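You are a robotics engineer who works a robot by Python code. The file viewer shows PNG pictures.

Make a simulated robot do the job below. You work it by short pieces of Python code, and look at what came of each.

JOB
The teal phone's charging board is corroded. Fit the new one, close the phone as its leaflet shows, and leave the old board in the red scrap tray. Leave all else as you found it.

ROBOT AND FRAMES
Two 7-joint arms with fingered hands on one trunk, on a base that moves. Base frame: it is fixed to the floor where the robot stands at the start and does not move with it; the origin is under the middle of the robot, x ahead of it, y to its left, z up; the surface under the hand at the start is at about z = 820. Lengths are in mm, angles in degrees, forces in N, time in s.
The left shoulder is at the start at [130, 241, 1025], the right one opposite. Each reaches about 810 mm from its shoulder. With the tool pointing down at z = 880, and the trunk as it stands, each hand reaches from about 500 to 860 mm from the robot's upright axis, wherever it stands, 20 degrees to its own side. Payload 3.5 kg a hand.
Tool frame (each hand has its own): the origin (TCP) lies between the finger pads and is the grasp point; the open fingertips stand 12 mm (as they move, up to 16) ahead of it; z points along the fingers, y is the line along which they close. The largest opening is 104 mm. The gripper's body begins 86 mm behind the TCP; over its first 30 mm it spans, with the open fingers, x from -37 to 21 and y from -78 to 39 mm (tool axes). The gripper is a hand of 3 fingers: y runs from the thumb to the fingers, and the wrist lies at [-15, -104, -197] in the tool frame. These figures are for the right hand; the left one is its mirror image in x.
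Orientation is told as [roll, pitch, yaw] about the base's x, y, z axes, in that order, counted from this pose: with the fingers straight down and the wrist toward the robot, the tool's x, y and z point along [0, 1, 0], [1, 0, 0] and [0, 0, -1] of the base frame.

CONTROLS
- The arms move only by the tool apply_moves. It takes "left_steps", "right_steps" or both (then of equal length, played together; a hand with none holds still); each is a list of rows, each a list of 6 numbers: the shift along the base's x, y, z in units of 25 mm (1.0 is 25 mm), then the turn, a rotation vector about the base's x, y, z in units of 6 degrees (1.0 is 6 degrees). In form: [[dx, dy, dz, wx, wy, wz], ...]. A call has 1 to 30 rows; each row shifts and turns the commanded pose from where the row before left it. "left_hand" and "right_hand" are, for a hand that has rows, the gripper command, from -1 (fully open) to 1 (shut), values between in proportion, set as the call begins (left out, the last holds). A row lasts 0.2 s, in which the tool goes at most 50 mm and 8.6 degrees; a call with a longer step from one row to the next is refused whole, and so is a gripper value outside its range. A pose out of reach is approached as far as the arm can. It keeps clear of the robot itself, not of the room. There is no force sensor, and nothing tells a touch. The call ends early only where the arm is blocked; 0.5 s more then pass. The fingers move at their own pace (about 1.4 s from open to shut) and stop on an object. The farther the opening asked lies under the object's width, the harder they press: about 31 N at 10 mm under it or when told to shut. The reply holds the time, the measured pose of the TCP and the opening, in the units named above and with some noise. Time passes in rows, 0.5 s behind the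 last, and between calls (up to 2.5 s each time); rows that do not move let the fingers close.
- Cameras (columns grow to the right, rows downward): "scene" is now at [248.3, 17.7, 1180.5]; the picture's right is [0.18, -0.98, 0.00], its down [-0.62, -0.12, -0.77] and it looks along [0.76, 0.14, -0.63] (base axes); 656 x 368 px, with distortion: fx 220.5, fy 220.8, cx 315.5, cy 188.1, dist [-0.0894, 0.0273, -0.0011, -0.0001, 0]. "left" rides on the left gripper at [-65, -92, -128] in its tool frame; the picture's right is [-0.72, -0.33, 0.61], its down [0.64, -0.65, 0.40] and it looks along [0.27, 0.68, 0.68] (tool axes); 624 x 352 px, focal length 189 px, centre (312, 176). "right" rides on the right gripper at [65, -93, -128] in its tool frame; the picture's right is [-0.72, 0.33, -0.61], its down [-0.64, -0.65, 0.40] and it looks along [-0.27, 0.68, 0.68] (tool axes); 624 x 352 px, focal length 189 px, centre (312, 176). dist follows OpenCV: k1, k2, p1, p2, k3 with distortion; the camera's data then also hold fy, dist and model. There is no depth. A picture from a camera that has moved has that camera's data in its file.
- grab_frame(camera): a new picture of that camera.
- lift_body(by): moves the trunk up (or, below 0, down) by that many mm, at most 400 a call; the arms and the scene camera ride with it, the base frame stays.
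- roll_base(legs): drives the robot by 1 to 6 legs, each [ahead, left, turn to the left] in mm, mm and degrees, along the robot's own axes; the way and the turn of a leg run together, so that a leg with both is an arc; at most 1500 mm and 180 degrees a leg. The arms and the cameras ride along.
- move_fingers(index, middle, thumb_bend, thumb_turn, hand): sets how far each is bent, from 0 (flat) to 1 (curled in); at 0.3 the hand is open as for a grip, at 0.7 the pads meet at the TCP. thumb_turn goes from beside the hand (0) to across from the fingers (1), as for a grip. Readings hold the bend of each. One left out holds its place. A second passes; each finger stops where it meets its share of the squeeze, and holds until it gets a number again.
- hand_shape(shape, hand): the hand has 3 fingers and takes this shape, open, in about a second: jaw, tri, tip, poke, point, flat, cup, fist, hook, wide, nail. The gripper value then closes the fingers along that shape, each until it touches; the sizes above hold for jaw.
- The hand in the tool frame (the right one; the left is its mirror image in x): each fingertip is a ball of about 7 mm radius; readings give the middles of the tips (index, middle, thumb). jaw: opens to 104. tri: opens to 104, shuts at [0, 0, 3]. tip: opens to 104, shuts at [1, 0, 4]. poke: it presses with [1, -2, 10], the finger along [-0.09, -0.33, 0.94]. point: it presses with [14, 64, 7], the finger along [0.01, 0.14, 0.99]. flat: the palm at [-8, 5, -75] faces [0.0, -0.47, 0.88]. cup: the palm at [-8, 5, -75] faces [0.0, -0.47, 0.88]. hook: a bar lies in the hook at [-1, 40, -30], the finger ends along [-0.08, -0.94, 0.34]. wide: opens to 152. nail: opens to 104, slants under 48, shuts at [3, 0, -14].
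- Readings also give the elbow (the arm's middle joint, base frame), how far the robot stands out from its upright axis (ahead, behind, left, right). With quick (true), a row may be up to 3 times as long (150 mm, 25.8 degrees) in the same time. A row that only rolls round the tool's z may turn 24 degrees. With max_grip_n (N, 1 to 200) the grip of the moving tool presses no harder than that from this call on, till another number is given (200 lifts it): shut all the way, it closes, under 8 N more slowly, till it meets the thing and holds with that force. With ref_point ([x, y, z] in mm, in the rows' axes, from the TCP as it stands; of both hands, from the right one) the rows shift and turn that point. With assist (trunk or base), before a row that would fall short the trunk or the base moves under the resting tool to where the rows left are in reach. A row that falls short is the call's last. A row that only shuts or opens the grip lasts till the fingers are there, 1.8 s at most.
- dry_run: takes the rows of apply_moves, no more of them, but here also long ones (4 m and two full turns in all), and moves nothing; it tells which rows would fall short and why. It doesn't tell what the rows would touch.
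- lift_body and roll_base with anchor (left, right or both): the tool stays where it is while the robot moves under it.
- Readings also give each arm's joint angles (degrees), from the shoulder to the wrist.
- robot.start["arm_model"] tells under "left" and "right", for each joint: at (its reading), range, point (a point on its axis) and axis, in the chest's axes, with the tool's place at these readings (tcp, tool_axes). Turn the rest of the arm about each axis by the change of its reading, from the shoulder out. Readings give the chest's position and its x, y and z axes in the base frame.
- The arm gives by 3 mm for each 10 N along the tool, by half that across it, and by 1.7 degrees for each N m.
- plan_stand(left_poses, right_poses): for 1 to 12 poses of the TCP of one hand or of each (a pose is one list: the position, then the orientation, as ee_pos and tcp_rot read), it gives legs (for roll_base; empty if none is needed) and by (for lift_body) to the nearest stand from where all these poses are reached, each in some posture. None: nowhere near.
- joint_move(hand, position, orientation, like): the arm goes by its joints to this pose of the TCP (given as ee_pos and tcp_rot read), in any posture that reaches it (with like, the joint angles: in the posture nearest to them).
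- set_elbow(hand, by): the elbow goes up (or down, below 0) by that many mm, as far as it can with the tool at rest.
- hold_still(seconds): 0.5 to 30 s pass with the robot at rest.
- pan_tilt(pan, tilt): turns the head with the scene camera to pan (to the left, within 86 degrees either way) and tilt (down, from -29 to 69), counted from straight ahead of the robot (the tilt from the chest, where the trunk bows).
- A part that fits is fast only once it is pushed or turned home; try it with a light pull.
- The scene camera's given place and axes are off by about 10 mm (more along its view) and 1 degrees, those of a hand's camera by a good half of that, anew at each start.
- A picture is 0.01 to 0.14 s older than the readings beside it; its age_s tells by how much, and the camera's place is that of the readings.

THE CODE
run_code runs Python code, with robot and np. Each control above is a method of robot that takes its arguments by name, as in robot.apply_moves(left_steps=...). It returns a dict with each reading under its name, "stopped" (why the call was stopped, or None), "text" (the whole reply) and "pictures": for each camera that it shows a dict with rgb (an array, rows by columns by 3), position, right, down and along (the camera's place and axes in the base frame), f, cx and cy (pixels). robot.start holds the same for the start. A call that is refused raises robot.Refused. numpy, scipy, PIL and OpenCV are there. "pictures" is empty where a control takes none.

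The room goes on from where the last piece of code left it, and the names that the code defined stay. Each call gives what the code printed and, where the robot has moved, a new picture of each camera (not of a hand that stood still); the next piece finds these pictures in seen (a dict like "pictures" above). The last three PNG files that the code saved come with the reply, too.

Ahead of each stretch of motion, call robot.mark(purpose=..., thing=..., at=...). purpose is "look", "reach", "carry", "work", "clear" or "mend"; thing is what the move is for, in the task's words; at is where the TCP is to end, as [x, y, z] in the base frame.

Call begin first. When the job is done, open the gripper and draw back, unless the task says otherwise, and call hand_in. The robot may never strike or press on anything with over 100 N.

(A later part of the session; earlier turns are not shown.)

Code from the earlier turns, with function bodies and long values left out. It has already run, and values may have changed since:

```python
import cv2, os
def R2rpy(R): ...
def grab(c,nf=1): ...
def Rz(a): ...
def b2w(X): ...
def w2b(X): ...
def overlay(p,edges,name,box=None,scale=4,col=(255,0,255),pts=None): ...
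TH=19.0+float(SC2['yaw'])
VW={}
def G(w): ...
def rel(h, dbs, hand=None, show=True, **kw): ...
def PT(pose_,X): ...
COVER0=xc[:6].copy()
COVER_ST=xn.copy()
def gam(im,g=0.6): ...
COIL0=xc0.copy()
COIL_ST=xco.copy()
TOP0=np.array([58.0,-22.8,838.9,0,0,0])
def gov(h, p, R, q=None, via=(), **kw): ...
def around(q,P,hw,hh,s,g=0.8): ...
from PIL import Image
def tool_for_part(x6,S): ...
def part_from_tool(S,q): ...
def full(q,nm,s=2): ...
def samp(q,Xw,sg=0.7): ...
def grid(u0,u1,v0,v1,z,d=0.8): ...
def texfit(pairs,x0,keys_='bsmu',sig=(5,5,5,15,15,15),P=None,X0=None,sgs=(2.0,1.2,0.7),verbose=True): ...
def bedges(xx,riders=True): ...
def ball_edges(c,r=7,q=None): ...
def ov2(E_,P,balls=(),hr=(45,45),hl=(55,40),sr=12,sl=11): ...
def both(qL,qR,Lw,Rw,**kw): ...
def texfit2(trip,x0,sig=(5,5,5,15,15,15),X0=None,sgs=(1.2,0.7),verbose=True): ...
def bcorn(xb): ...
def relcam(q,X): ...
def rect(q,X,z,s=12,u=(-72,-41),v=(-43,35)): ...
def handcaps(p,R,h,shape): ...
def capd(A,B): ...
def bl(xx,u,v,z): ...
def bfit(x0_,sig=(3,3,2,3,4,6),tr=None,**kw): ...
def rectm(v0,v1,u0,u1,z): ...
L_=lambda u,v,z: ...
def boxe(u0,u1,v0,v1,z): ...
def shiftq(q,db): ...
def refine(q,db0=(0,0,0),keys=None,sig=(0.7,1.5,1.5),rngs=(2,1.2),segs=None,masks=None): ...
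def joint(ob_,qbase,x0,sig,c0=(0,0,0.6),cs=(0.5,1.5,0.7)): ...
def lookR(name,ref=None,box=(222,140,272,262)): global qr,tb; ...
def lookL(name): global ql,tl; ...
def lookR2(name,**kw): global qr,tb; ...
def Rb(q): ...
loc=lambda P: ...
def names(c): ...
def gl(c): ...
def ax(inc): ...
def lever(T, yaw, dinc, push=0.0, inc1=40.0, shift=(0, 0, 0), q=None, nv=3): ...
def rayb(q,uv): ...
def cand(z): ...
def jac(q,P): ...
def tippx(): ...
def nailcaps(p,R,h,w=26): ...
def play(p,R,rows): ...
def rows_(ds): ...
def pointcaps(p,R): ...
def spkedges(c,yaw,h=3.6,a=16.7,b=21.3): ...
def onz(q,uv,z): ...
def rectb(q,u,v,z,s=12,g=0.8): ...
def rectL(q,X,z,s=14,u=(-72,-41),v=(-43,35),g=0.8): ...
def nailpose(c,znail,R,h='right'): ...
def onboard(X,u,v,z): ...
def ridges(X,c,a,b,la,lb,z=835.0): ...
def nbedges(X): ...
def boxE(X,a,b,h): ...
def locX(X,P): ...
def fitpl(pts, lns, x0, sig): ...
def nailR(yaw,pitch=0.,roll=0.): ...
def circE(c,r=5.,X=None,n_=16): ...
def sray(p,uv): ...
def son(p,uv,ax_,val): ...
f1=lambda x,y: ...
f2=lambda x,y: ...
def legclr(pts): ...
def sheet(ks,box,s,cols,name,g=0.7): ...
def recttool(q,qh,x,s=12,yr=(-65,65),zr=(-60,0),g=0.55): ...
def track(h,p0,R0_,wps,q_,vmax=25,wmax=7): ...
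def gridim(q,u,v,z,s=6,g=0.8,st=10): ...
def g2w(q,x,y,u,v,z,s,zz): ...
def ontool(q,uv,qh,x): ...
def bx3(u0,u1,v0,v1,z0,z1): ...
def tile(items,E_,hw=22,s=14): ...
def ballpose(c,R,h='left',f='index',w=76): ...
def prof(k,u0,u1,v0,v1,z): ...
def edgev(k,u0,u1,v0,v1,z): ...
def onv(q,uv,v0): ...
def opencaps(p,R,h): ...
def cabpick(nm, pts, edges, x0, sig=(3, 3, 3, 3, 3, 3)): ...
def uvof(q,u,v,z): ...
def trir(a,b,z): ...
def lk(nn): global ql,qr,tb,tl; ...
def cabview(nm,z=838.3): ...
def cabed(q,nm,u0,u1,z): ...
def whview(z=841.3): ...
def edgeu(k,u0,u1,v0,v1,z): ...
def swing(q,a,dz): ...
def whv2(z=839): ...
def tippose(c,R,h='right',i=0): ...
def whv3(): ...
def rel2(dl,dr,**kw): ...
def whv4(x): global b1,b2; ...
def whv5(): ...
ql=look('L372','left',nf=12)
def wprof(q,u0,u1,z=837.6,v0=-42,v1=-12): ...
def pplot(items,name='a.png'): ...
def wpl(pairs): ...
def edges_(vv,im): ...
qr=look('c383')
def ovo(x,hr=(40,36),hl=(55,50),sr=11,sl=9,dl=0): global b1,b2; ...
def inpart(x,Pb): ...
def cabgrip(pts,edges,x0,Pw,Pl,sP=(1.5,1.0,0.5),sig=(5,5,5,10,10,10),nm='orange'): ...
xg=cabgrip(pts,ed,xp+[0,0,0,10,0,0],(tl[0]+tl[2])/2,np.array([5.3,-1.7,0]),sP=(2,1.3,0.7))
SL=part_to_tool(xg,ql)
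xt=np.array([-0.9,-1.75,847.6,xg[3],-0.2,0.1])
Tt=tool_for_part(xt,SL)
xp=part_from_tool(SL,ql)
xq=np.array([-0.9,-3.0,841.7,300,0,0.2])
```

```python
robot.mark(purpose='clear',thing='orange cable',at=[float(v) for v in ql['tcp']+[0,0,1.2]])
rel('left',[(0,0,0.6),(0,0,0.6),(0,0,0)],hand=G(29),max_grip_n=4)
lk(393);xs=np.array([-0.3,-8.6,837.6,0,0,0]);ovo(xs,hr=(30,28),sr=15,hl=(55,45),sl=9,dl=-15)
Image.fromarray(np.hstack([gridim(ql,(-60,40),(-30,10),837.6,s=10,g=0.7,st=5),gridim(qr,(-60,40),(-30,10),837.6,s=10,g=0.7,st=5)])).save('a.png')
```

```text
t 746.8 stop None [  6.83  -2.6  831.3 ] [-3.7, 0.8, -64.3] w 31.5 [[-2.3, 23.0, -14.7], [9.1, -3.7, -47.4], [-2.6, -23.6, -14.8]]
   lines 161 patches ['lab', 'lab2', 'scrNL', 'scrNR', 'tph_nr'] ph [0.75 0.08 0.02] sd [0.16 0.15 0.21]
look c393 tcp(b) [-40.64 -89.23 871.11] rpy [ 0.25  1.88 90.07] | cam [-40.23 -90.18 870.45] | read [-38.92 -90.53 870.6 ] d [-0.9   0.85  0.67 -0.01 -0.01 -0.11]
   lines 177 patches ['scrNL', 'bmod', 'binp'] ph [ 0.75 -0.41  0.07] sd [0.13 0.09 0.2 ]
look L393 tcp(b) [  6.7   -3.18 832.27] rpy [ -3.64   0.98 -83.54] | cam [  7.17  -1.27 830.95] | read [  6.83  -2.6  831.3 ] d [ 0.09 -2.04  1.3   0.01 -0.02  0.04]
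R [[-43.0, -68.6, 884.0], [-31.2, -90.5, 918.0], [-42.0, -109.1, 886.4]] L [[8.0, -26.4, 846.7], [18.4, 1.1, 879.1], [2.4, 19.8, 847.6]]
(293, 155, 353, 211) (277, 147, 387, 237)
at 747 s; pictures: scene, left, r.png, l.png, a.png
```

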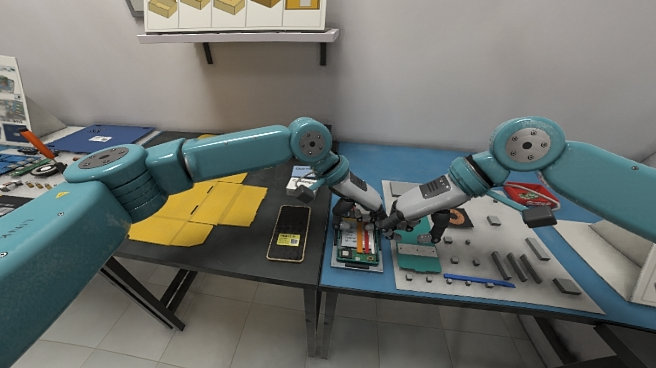

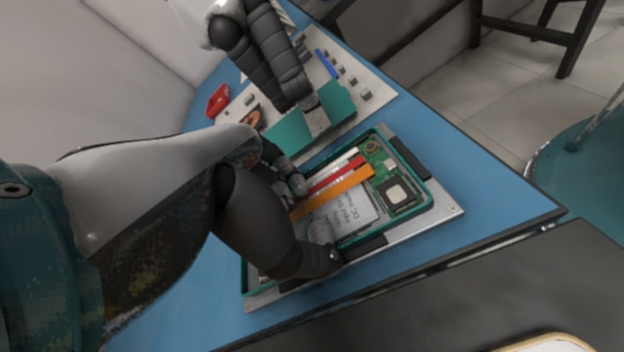

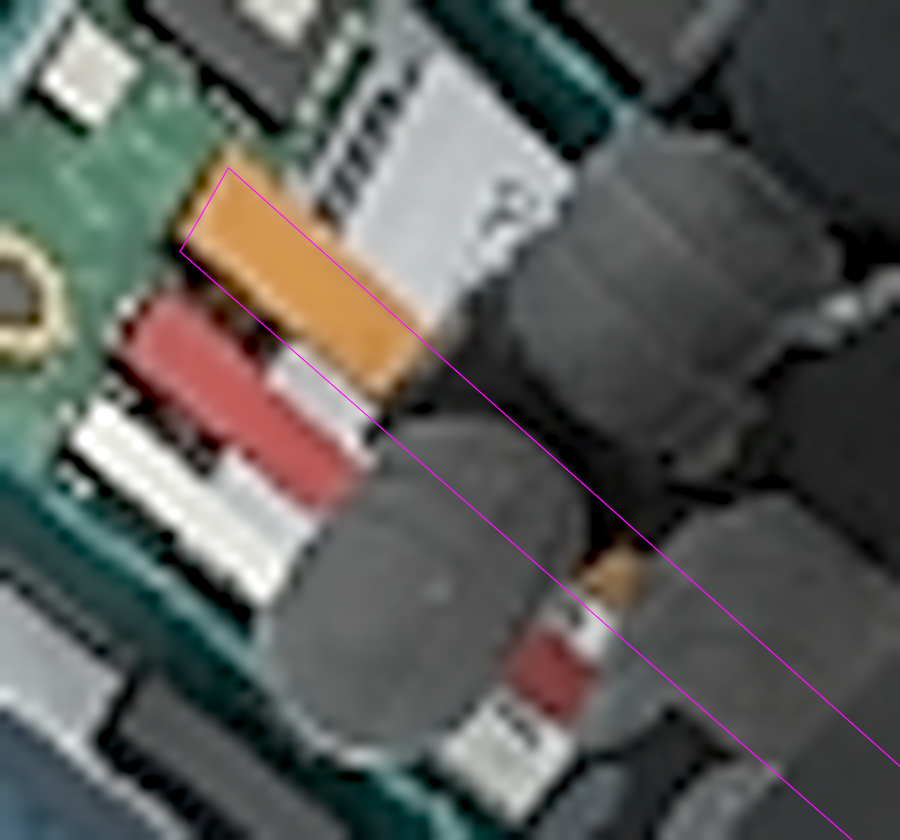

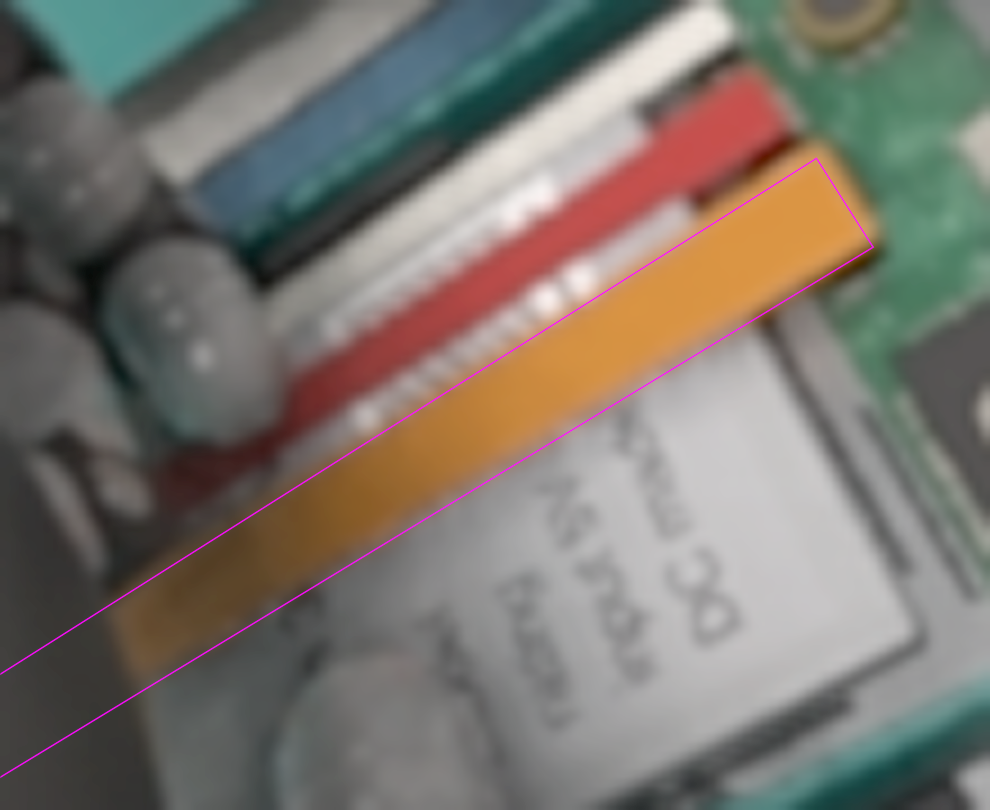

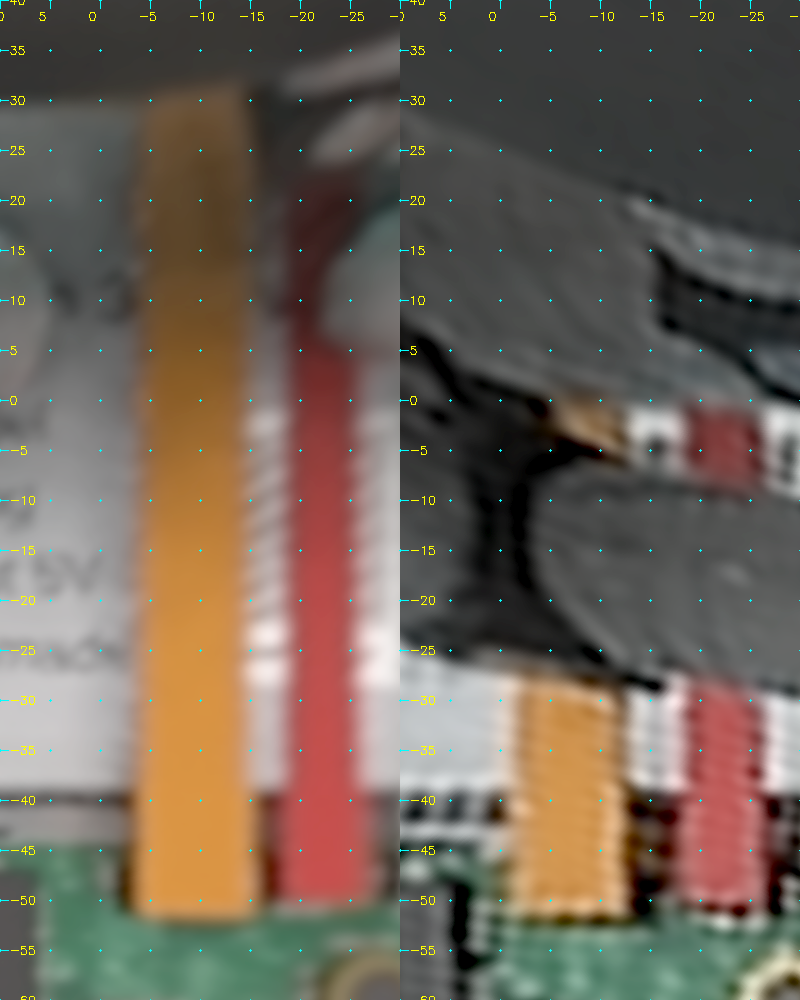

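```python
R_=nailR(90,4);pR_=ballpose((-49.2,-8.6,850.5),R_,'right')
RL_=nailR(-90,5);pL_=ballpose((45.3,-7.8,850.5),RL_)
print(capd(opencaps(pR_,R_,'right'),opencaps(pL_,RL_,'left')))
r=both(ql,qr,[(ql['tcp']+Rz(TH)@np.array([6,6,26.]),ql['Rt']),(pL_+[0,0,4],RL_),(pL_,RL_)],[(pR_+[0,0,9],R_),(pR_,R_)],vL=18,vR=14,fR=1,mark=('reach','orange cable','right'),left_hand=G(76),right_hand=G(76),max_grip_n=5)
lk(394)
def orv():
    Image.fromarray(np.hstack([gridim(ql,(-60,60),(-30,10),837.6,s=9,g=0.7,st=5),gridim(qr,(-60,60),(-30,10),837.6,s=9,g=0.7,st=5)])).save('a.png')
    for q,rs in ((ql,[(-38,-30),(-10,0),(20,28)]),(qr,[(-38,-33),(-30,-24)])):
        o=[]
        for u0,u1 in rs:
            vv,im=wprof(q,u0,u1,v0=-30,v1=4);s=im[:,0]-im[:,2];m=vv>-16.5;so=np.clip(s[m],0,None);io=np.where(so>0.5*so.max())[0]
            sr=np.clip((im[:,0]-im[:,1])[~m],0,None);ir=np.where(sr>0.5*sr.max())[0]
            co=(vv[m][io[0]]+vv[m][io[-1]])/2;cr=(vv[~m][ir[0]]+vv[~m][ir[-1]])/2;o.append((u0,round(co,1),round(cr,1),round(co-cr-13.3,1)))
        print([tuple(float(a) for a in t) for t in o])
orv()
```

```text
(np.float64(48.4), 7, 7)
t 748.4 stopped None
  left [680.5, 219.2, 857.2] [-0.2, 5.0, -71.0] w 78.1 nail q [107.5, 20.0, -81.8, 75.7, 105.1, -70.9, -34.2]
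  right [622.5, 103.1, 857.1] [0.1, 4.0, 109.3] w 74.6 nail q [101.6, 37.7, -74.9, 104.9, 102.5, -72.3, -26.7]
   lines 148 patches ['scrNL', 'scrNR', 'tph_nr'] ph [0.75 0.08 0.02] sd [0.17 0.15 0.19]
look c394 tcp(b) [-48.86 -52.64 857.59] rpy [-0.02  3.91 90.01] | cam [-48.67 -52.43 856.65] | read [-48.02 -54.09 857.1 ] d [-0.17 -0.23  0.93 -0.01 -0.02 -0.02]
   lines 138 patches ['scrNL', 'tph_nr', 'blue', 'bLi', 'bmod', 'binp', 'byel'] ph [ 0.87 -0.53  0.09] sd [0.19 0.1  0.26]
look L394 tcp(b) [ 44.54  34.53 858.48] rpy [ -0.11   5.12 -90.21] | cam [ 45.35  35.05 857.44] | read [ 45.02  36.39 857.2 ] d [-0.7  -0.9   1.03  0.01 -0.01  0.09]
R [[-48.7, -7.5, 850.3], [-39.7, -52.2, 904.6], [-49.4, -98.8, 857.6]] L [[44.8, -9.4, 850.7], [53.7, 34.0, 906.0], [44.6, 80.5, 859.5]]
[(-38.0, -9.7, -22.4, -0.6), (-10.0, -9.7, -22.4, -0.5), (20.0, -9.6, -22.4, -0.5)]
[(-38.0, -7.4, -22.1, 1.5), (-30.0, -7.1, -22.3, 1.9)]
at 748 s; pictures: scene, right, left, a.png
```

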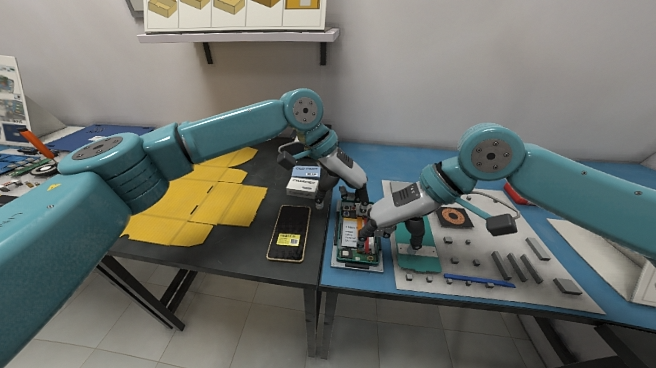

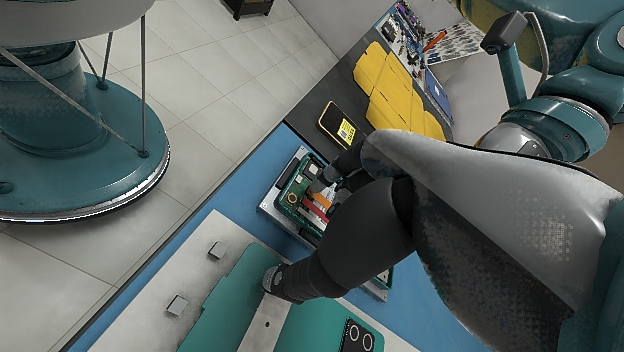

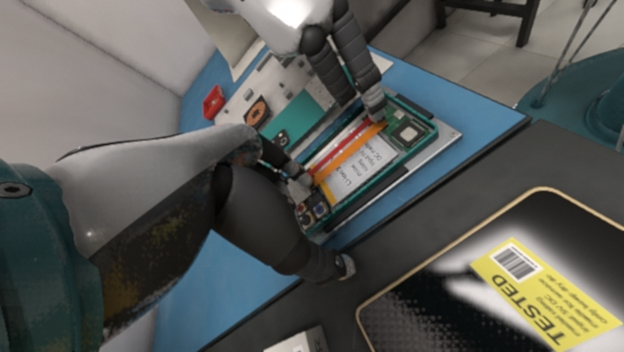

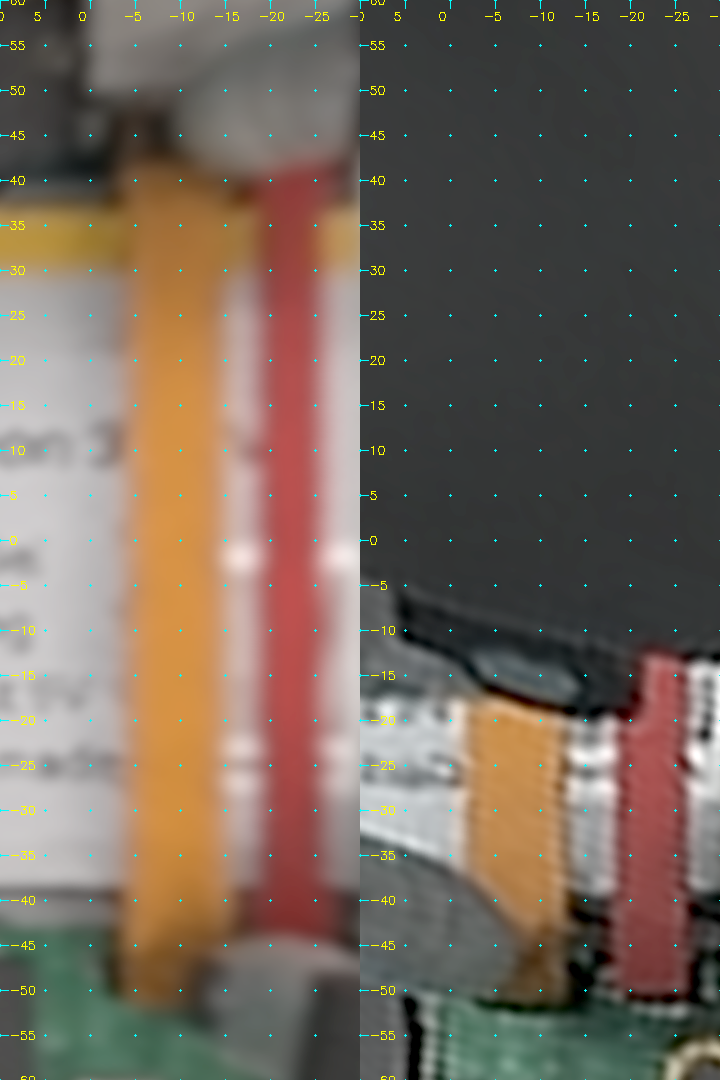

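```python
robot.mark(purpose='work',thing='orange cable',at=[float(v) for v in qr['tcp']+Rz(TH)@np.array([1.9,-1.5,-12.])])
rel2([(0.5,1.0,-5.2),(1.0,0,-1.5),(1.2,0,-1.5),(0,0,-2.2),(0,0,-1.8),(0,0,0)],[(-0.3,-1.5,-4.8),(1.0,0,-1.5),(1.2,0,-1.5),(0,0,-2.2),(0,0,-1.8),(0,0,0)])
lk(395);orv()
```

```text
stop None
t 750.1 [ 47.03  37.91 850.5 ] [0.0, 4.0, -71.0] w 77.8 [[-0.9, 43.3, 4.3], [9.1, -3.7, -47.4], [-0.1, -45.9, 3.1]] [0.41, 0.93, 0.4, 0.99]
t 750.1 [-46.65 -53.51 850.4 ] [-0.2, 3.0, 109.3] w 74.4 [[0.0, 43.1, 3.7], [-9.2, -2.8, -46.9], [0.5, -46.1, 3.1]] [0.42, 0.93, 0.41, 0.99]
   lines 156 patches ['lab2', 'scrNL', 'scrNR', 'tph_nr'] ph [0.75 0.08 0.02] sd [0.16 0.13 0.18]
look c395 tcp(b) [-47.54 -51.97 850.6 ] rpy [-0.3   2.94 90.05] | cam [-47.9  -52.72 850.86] | read [-46.65 -53.51 850.4 ] d [-0.1   0.94 -0.23 -0.02  0.   -0.12]
   lines 139 patches ['scrNL', 'tph_nr', 'blue', 'bLi', 'bmod', 'binp', 'byel'] ph [ 1.07 -0.56  0.13] sd [0.19 0.1  0.25]
look L395 tcp(b) [ 46.14  35.4  853.26] rpy [  0.05   4.04 -90.26] | cam [ 47.13  36.29 851.51] | read [ 47.03  37.91 850.5 ] d [-0.81 -1.28  1.7  -0.03 -0.02  0.12]
R [[-47.6, -9.1, 844.7], [-38.6, -52.4, 897.6], [-48.0, -98.2, 849.9]] L [[45.0, -7.5, 845.9], [55.2, 35.7, 900.8], [46.2, 81.4, 853.4]]
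[(-38.0, -8.5, -22.5, 0.7), (-10.0, -8.8, -22.4, 0.3), (20.0, -8.7, -22.5, 0.5)]
[(-38.0, -8.6, -22.1, 0.3), (-30.0, -8.3, -22.1, 0.6)]
at 750 s; pictures: scene, right, left, a.png
```

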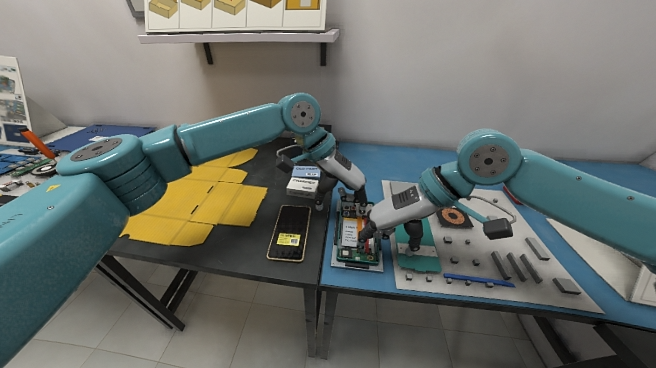

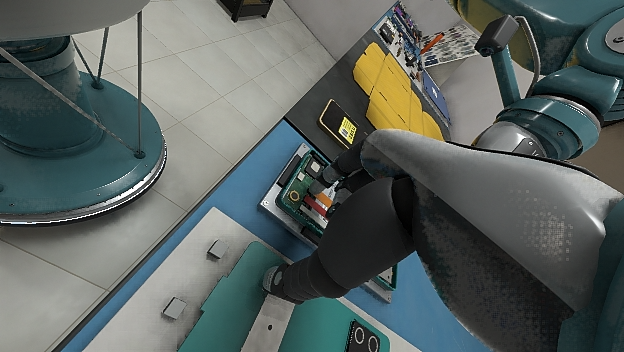

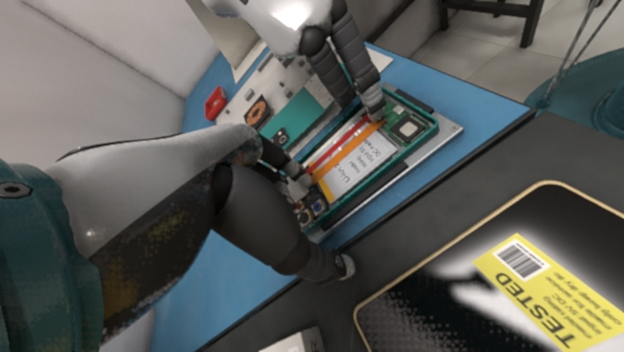

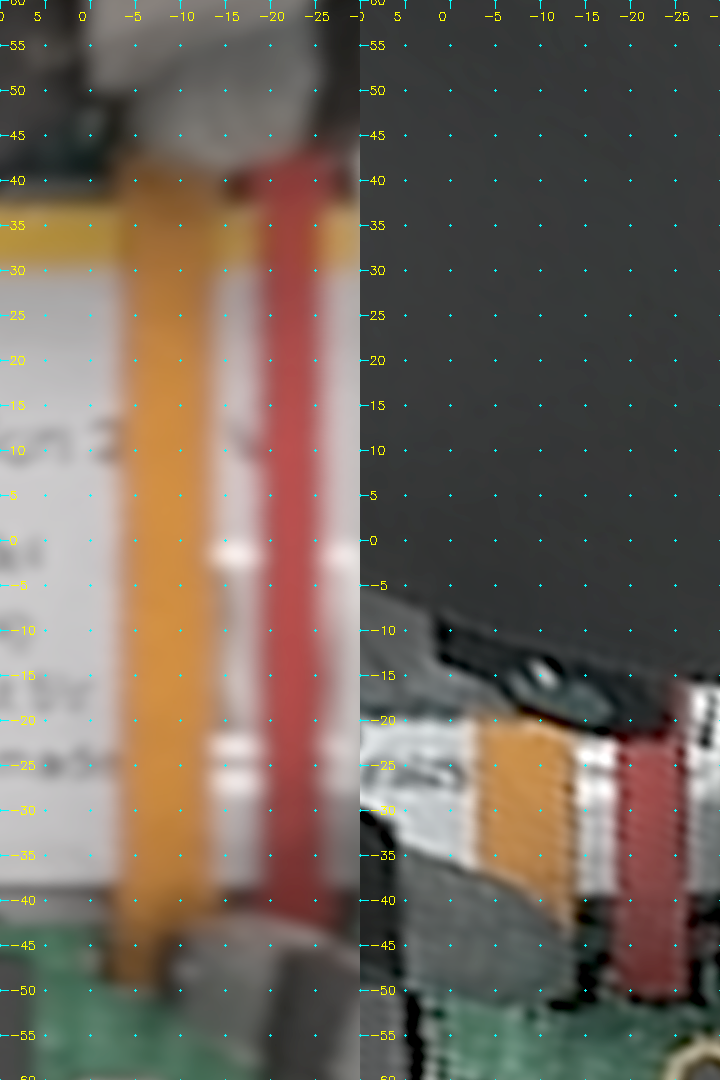

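```python
rel2([(0,0,-2.0),(0,0,0)],[(0,0,-2.2),(0,0,0)])
lk(396);orv()
print(TOP0,COIL0,COVER0,COIL_ST,COVER_ST)
```

```text
stop None
t 751.0 [ 45.95  37.55 849.8 ] [0.1, 3.7, -71.0] w 74.7 [[-0.9, 43.3, 4.3], [9.1, -3.7, -47.4], [-0.1, -45.9, 3.1]] [0.41, 0.93, 0.4, 0.99]
t 751.0 [-45.6  -55.36 850.6 ] [-0.3, 2.6, 109.3] w 75.3 [[-0.4, 44.5, 3.8], [-9.2, -2.8, -46.9], [0.5, -46.1, 3.1]] [0.41, 0.93, 0.41, 0.99]
   lines 156 patches ['lab2', 'scrNL', 'scrNR', 'tph_nr'] ph [0.75 0.08 0.02] sd [0.16 0.13 0.18]
look c396 tcp(b) [-47.86 -53.14 850.3 ] rpy [-0.31  2.71 89.99] | cam [-46.54 -54.36 849.28] | read [-45.6  -55.36 850.6 ] d [-1.77  0.74  1.01  0.01  0.01 -0.09]
   lines 142 patches ['scrNL', 'tph_nr', 'blue', 'bLi', 'bmod', 'binp', 'byel'] ph [ 1.02 -0.5   0.08] sd [0.19 0.1  0.26]
look L396 tcp(b) [ 46.06  35.48 852.07] rpy [  0.04   3.66 -90.19] | cam [ 45.92  37.52 850.96] | read [ 45.95  37.55 849.8 ] d [ 0.66 -1.99  1.07  0.02 -0.04  0.05]
R [[-47.4, -8.9, 844.4], [-38.9, -53.7, 897.3], [-48.3, -99.3, 849.4]] L [[45.0, -7.4, 845.0], [55.1, 36.1, 899.6], [46.1, 81.5, 851.9]]
[(-38.0, -8.3, -22.4, 0.8), (-10.0, -8.6, -22.3, 0.5), (20.0, -8.5, -22.2, 0.4)]
[(-38.0, -8.3, -22.1, 0.5), (-30.0, -8.2, -22.1, 0.6)]
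[ 58.  -22.8 838.9   0.    0.    0. ] [ -1.67  -3.91 838.47   0.13   0.02  -0.17  30.02  37.95  25.16   0.73] [ 10.46  -4.66 842.58   0.     0.     0.  ] [  78.01 -227.18  833.97    0.06   -0.2     1.61] [  10.93 -120.71  834.53    0.23    0.16   -1.54]
at 751 s; pictures: scene, a.png
```

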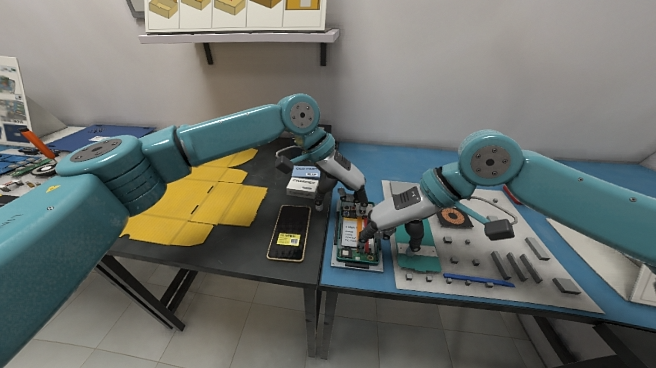

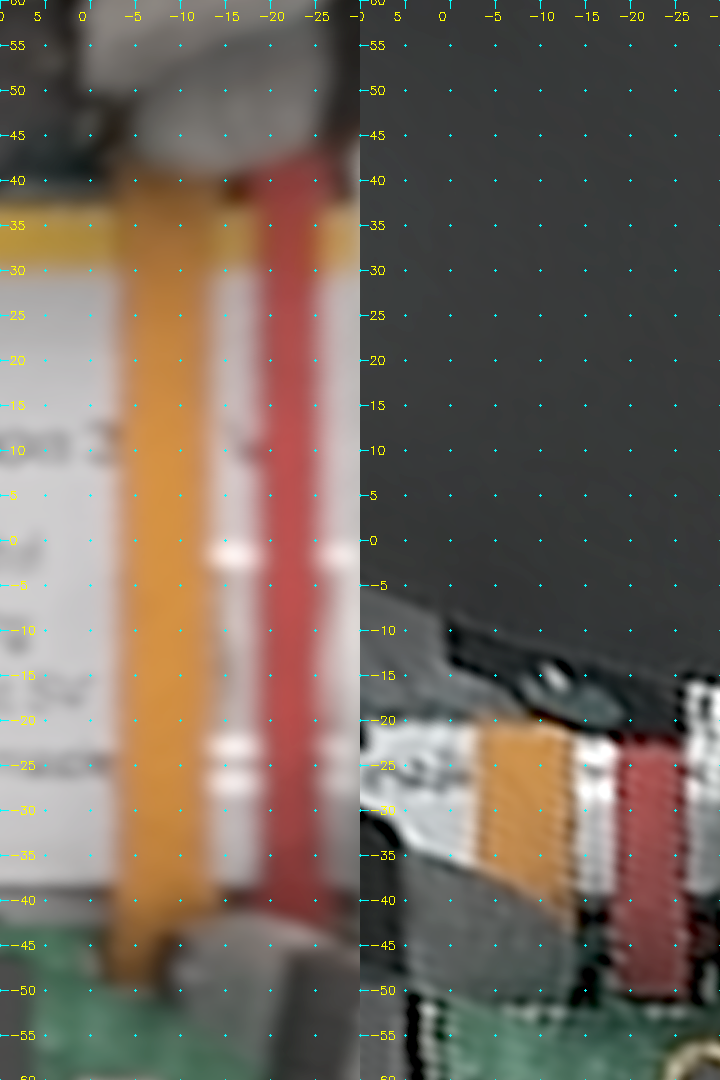

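```python
ims=[]
for k in ['c381','c384','c390','L386']:
    im=np.ascontiguousarray(gridim(VW[k],(-48,-10),(-165,-75),836.0,s=8,g=0.9,st=10));cv2.putText(im,k,(300,290),0,0.6,(255,0,255),2);ims.append(im)
Image.fromarray(np.vstack([np.hstack(ims[:2]),np.hstack(ims[2:])])).save('a.png')
ims=[]
for k in ['c46','c121','c122','c394']:
    im=np.ascontiguousarray(gridim(VW[k],(-76,-38),(-49,41),838.9,s=8,g=0.9,st=10));cv2.putText(im,k+str(VW[k].get('ph',np.zeros(3)).round(1)),(300,290),0,0.6,(255,0,255),2);ims.append(im)
Image.fromarray(np.vstack([np.hstack(ims[:2]),np.hstack(ims[2:])])).save('l.png')
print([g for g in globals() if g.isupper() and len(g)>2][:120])
```

```text
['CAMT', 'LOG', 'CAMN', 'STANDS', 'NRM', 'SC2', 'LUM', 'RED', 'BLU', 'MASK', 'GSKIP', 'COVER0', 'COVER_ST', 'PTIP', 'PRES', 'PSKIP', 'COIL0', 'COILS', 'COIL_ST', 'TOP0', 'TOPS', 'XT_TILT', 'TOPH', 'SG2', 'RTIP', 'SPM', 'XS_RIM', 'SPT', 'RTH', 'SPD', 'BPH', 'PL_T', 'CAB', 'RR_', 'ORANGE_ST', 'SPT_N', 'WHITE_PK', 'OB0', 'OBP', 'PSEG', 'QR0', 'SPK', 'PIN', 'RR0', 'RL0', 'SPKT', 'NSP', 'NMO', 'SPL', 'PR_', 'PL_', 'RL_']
at 751 s; pictures: a.png, l.png
```

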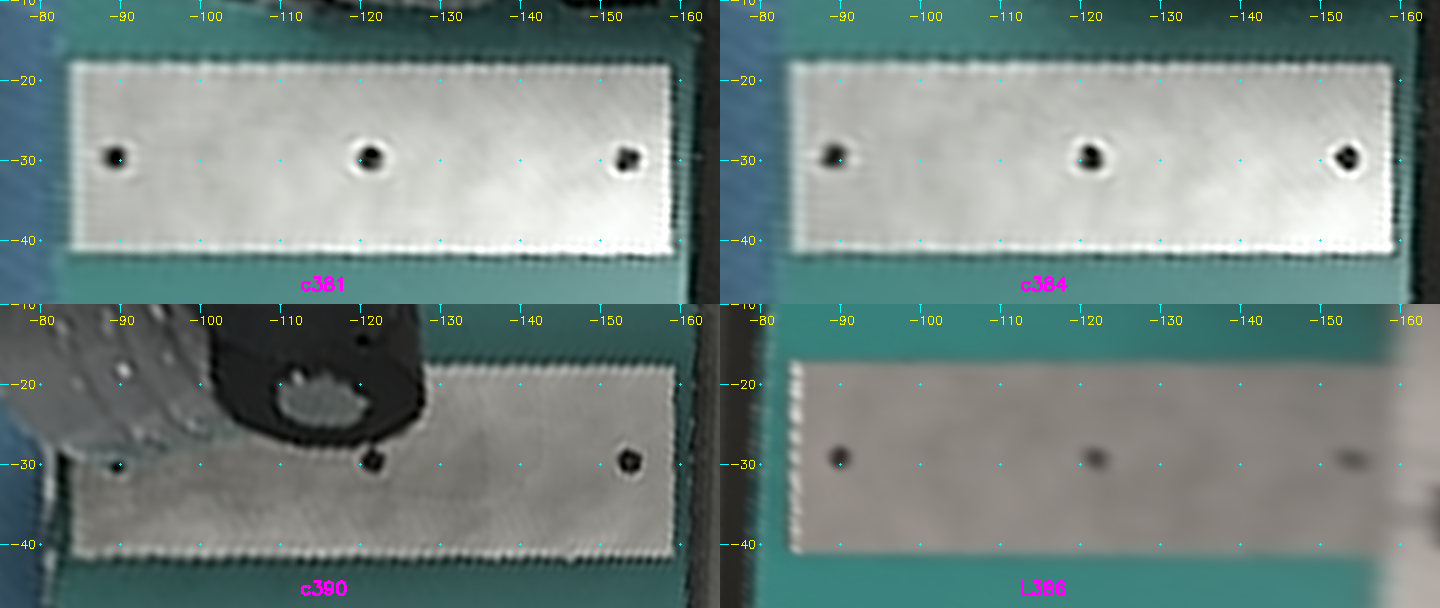

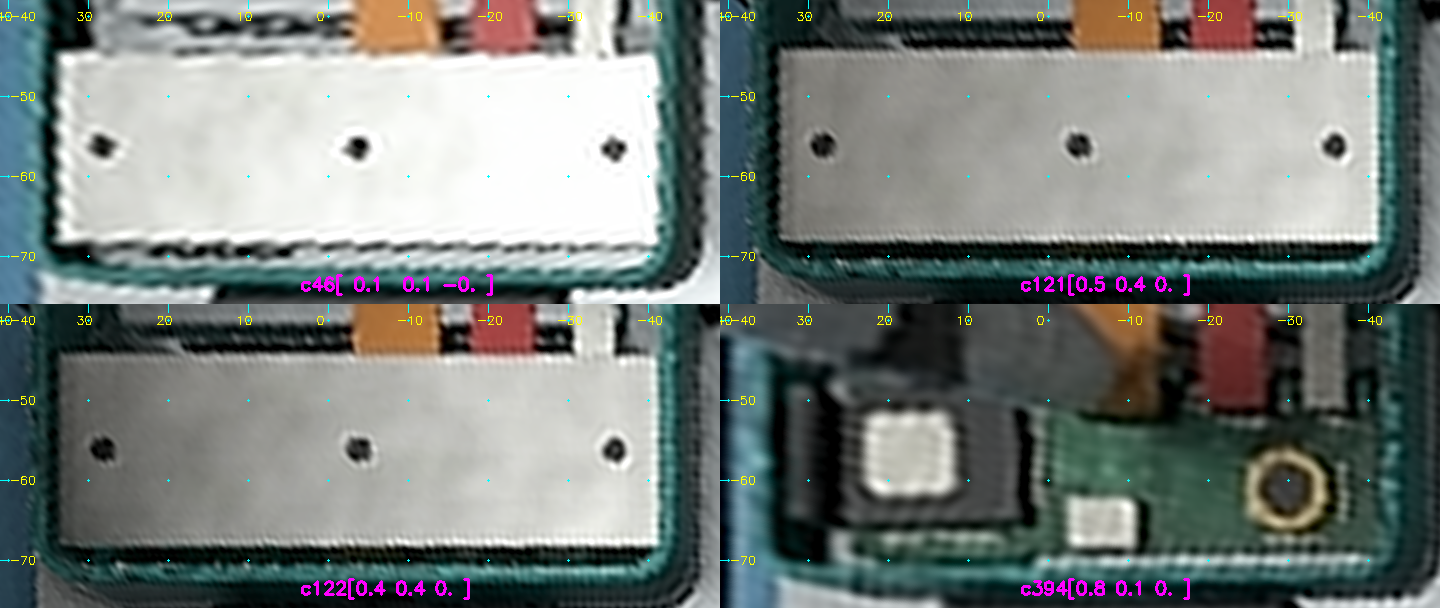

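```python
xb=np.array([-29.7,-121.3,835.8,0,0,0.15])
def plE(x,a=11.95,b=37.5): 
    c=PT(x,[[-a,b,0],[a,b,0],[a,-b,0],[-a,-b,0]]);return [(c[i],c[(i+1)%4]) for i in range(4)]+sum([circE(PT(x,[0,h,0])[0],1.3) if False else [] for h in (-32,0,32)],[])
Rb_=nailR(0,-2);pb_=b2w(np.array([-29.7,-121.3,843.0]))-Rb_@np.array([2.3,0,-14.2]);print(w2b(pb_))
pLo=b2w(np.array([48,40,885.]));RLo=nailR(-90,3)
r=both(ql,qr,[(ql['tcp']+[0,0,20],ql['Rt']),(pLo+[0,0,7],RLo)],[(qr['tcp']+[0,0,24],qr['Rt']),(pb_+Rz(TH)@np.array([-3,18,34.]),nailR(25,-1)),(pb_+[0,0,17],Rb_)],vL=14,vR=25,wR=8,mark=('reach','bottom plate','right'),right_hand=G(28),max_grip_n=5)
lk(397);orv()
_,b1=around(qr,xb[:3],70,60,1);Image.fromarray(gam(overlay(qr,plE(xb),None,b1,7),0.8)).save('r.png')
_,b2=around(ql,np.array([0,-15,838.]),70,60,1);Image.fromarray(gam(overlay(ql,plE(xb),None,b2,7),0.8)).save('l.png')
```

```text
[ -29.2  -123.6   828.81]
t 754.3 stopped None
  left [684.4, 227.7, 881.9] [0.0, 4.4, -71.0] w 76.0 nail q [109.9, 20.7, -80.9, 74.3, 107.7, -72.9, -35.5]
  right [665.9, 42.6, 837.8] [-0.1, -0.9, 19.1] w 28.3 nail q [102.3, 45.5, -81.6, 129.9, 52.2, -89.8, 80.0]
   lines 205 patches ['scrNR', 'blue', 'dark', 'pcb', 'bLi', 'bmod', 'binp', 'byel'] ph [ 0.8 -0.  -0. ] sd [0.1  0.07 0.11]
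look c397 tcp(b) [ -26.87 -124.19  839.2 ] rpy [-0.05 -0.86 -0.11] | cam [ -27.59 -123.23  838.81] | read [ -26.99 -125.52  837.8 ] d [ 1.02 -0.77  0.43  0.02  0.02  0.03]
   lines 133 patches ['lab', 'scrNL', 'tph_fr', 'tph_nr', 'blue', 'dark', 'bLi', 'bmod', 'binp', 'byel'] ph [ 0.88 -0.45  0.1 ] sd [0.21 0.14 0.22]
look L397 tcp(b) [ 49.77  43.1  883.79] rpy [ -0.02   4.36 -90.12] | cam [ 50.11  43.91 883.27] | read [ 51.5   43.13 881.9 ] d [-0.06 -0.98  0.56  0.    0.02  0.07]
R [[-4.9, -122.2, 853.4], [-31.5, -132.5, 885.6], [-49.6, -121.9, 854.2]] L [[49.6, -2.6, 876.6], [58.9, 43.2, 931.3], [49.8, 89.1, 884.2]]
[(-38.0, -8.5, -22.5, 0.7), (-10.0, -8.7, -22.4, 0.4), (20.0, -8.6, -22.3, 0.4)]
[(-38.0, -8.2, -22.1, 0.7), (-30.0, -8.2, -22.1, 0.6)]
at 754 s; pictures: scene, right, left, a.png, r.png, l.png
```

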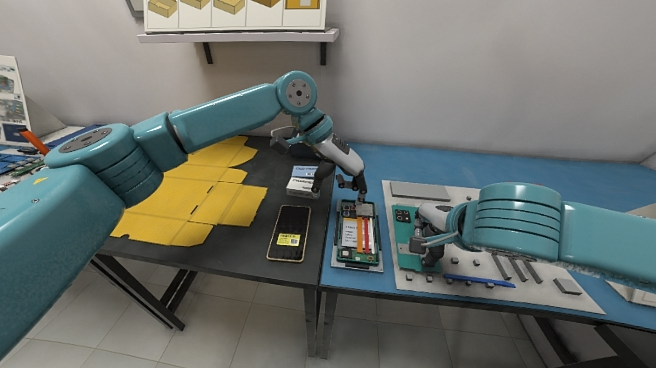

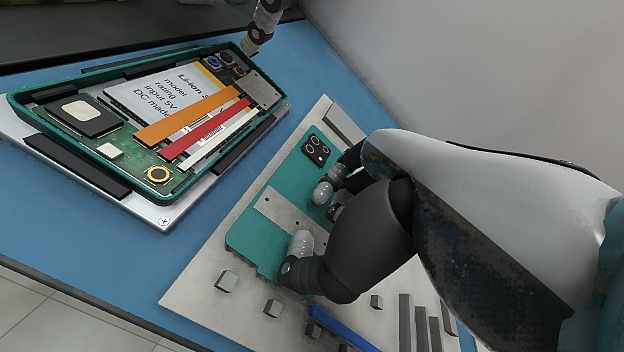

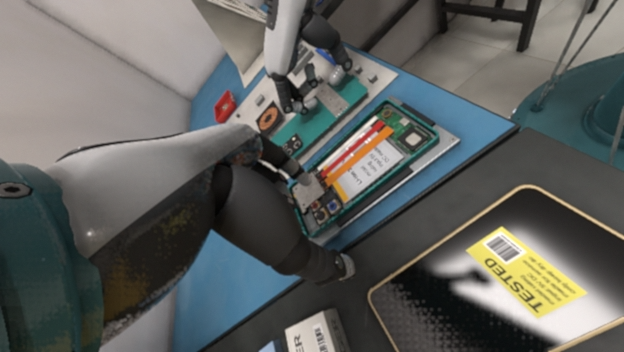

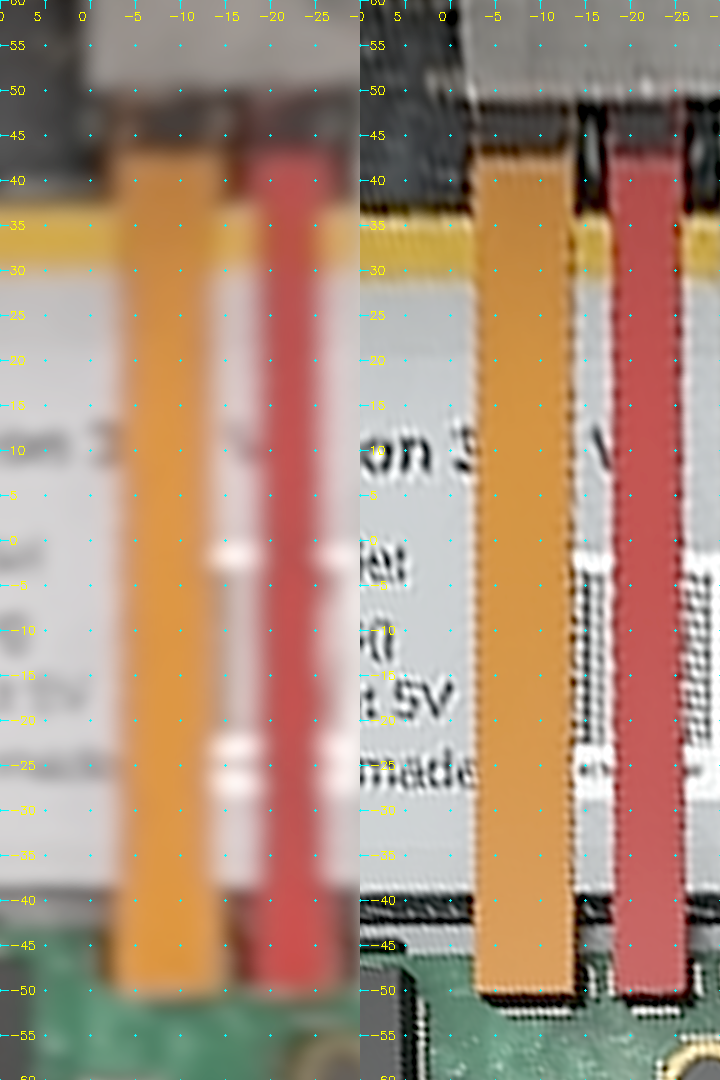

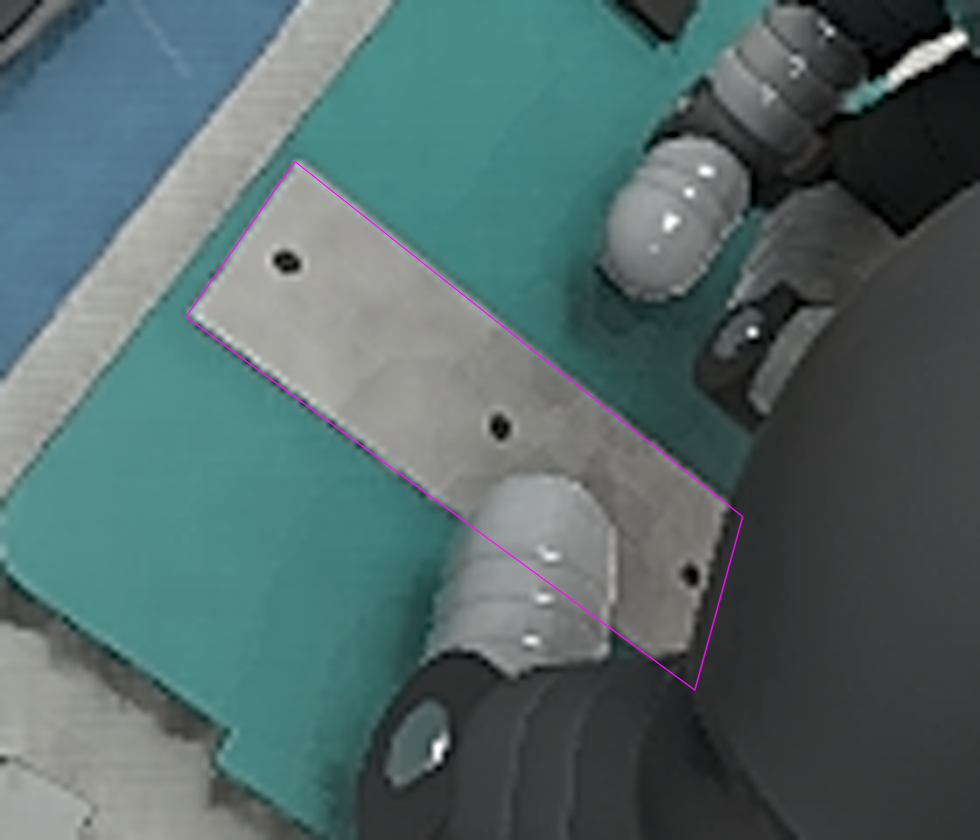

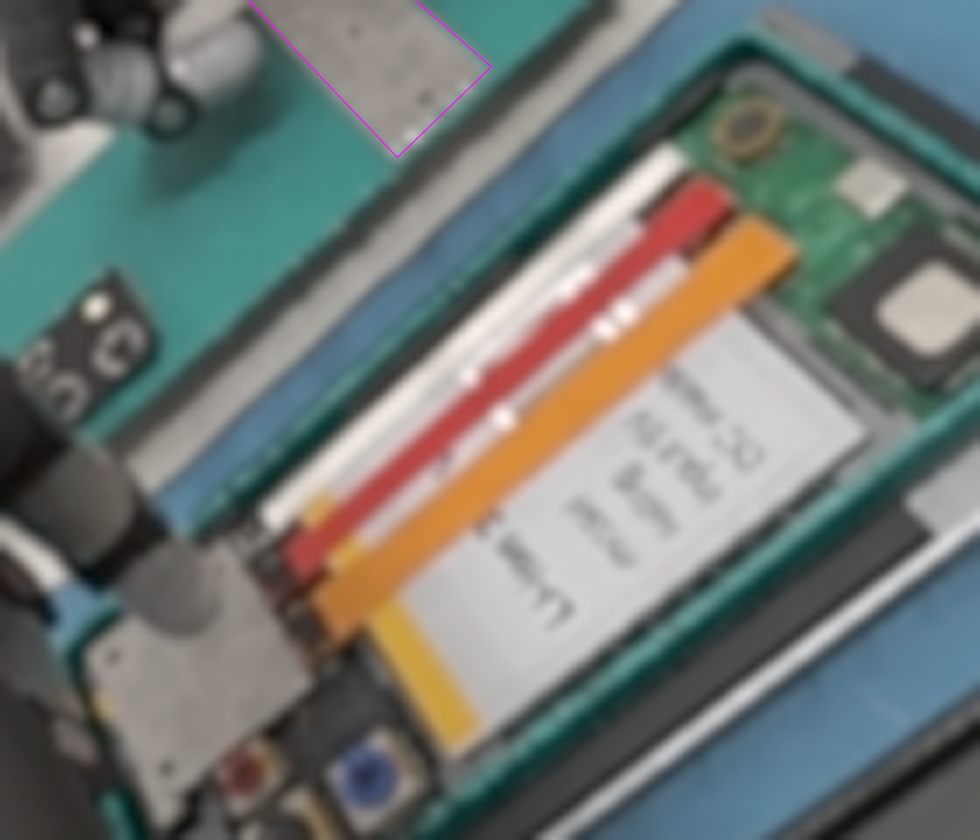

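```python
q=grab('right',10);im=gam(np.clip(q['rgb'],0,255).astype(np.uint8)[30:250,0:310],0.8);Image.fromarray(cv2.resize(im,None,fx=5,fy=5,interpolation=cv2.INTER_CUBIC)).save('r.png')
Image.fromarray(np.hstack([gridim(qr,(-75,95),(-48,40),837.6,s=6,g=0.8,st=10),gridim(VW['c142'],(-75,95),(-48,40),837.6,s=6,g=0.8,st=10)])).save('a.png')
```

```text
at 754 s; pictures: r.png, a.png
```

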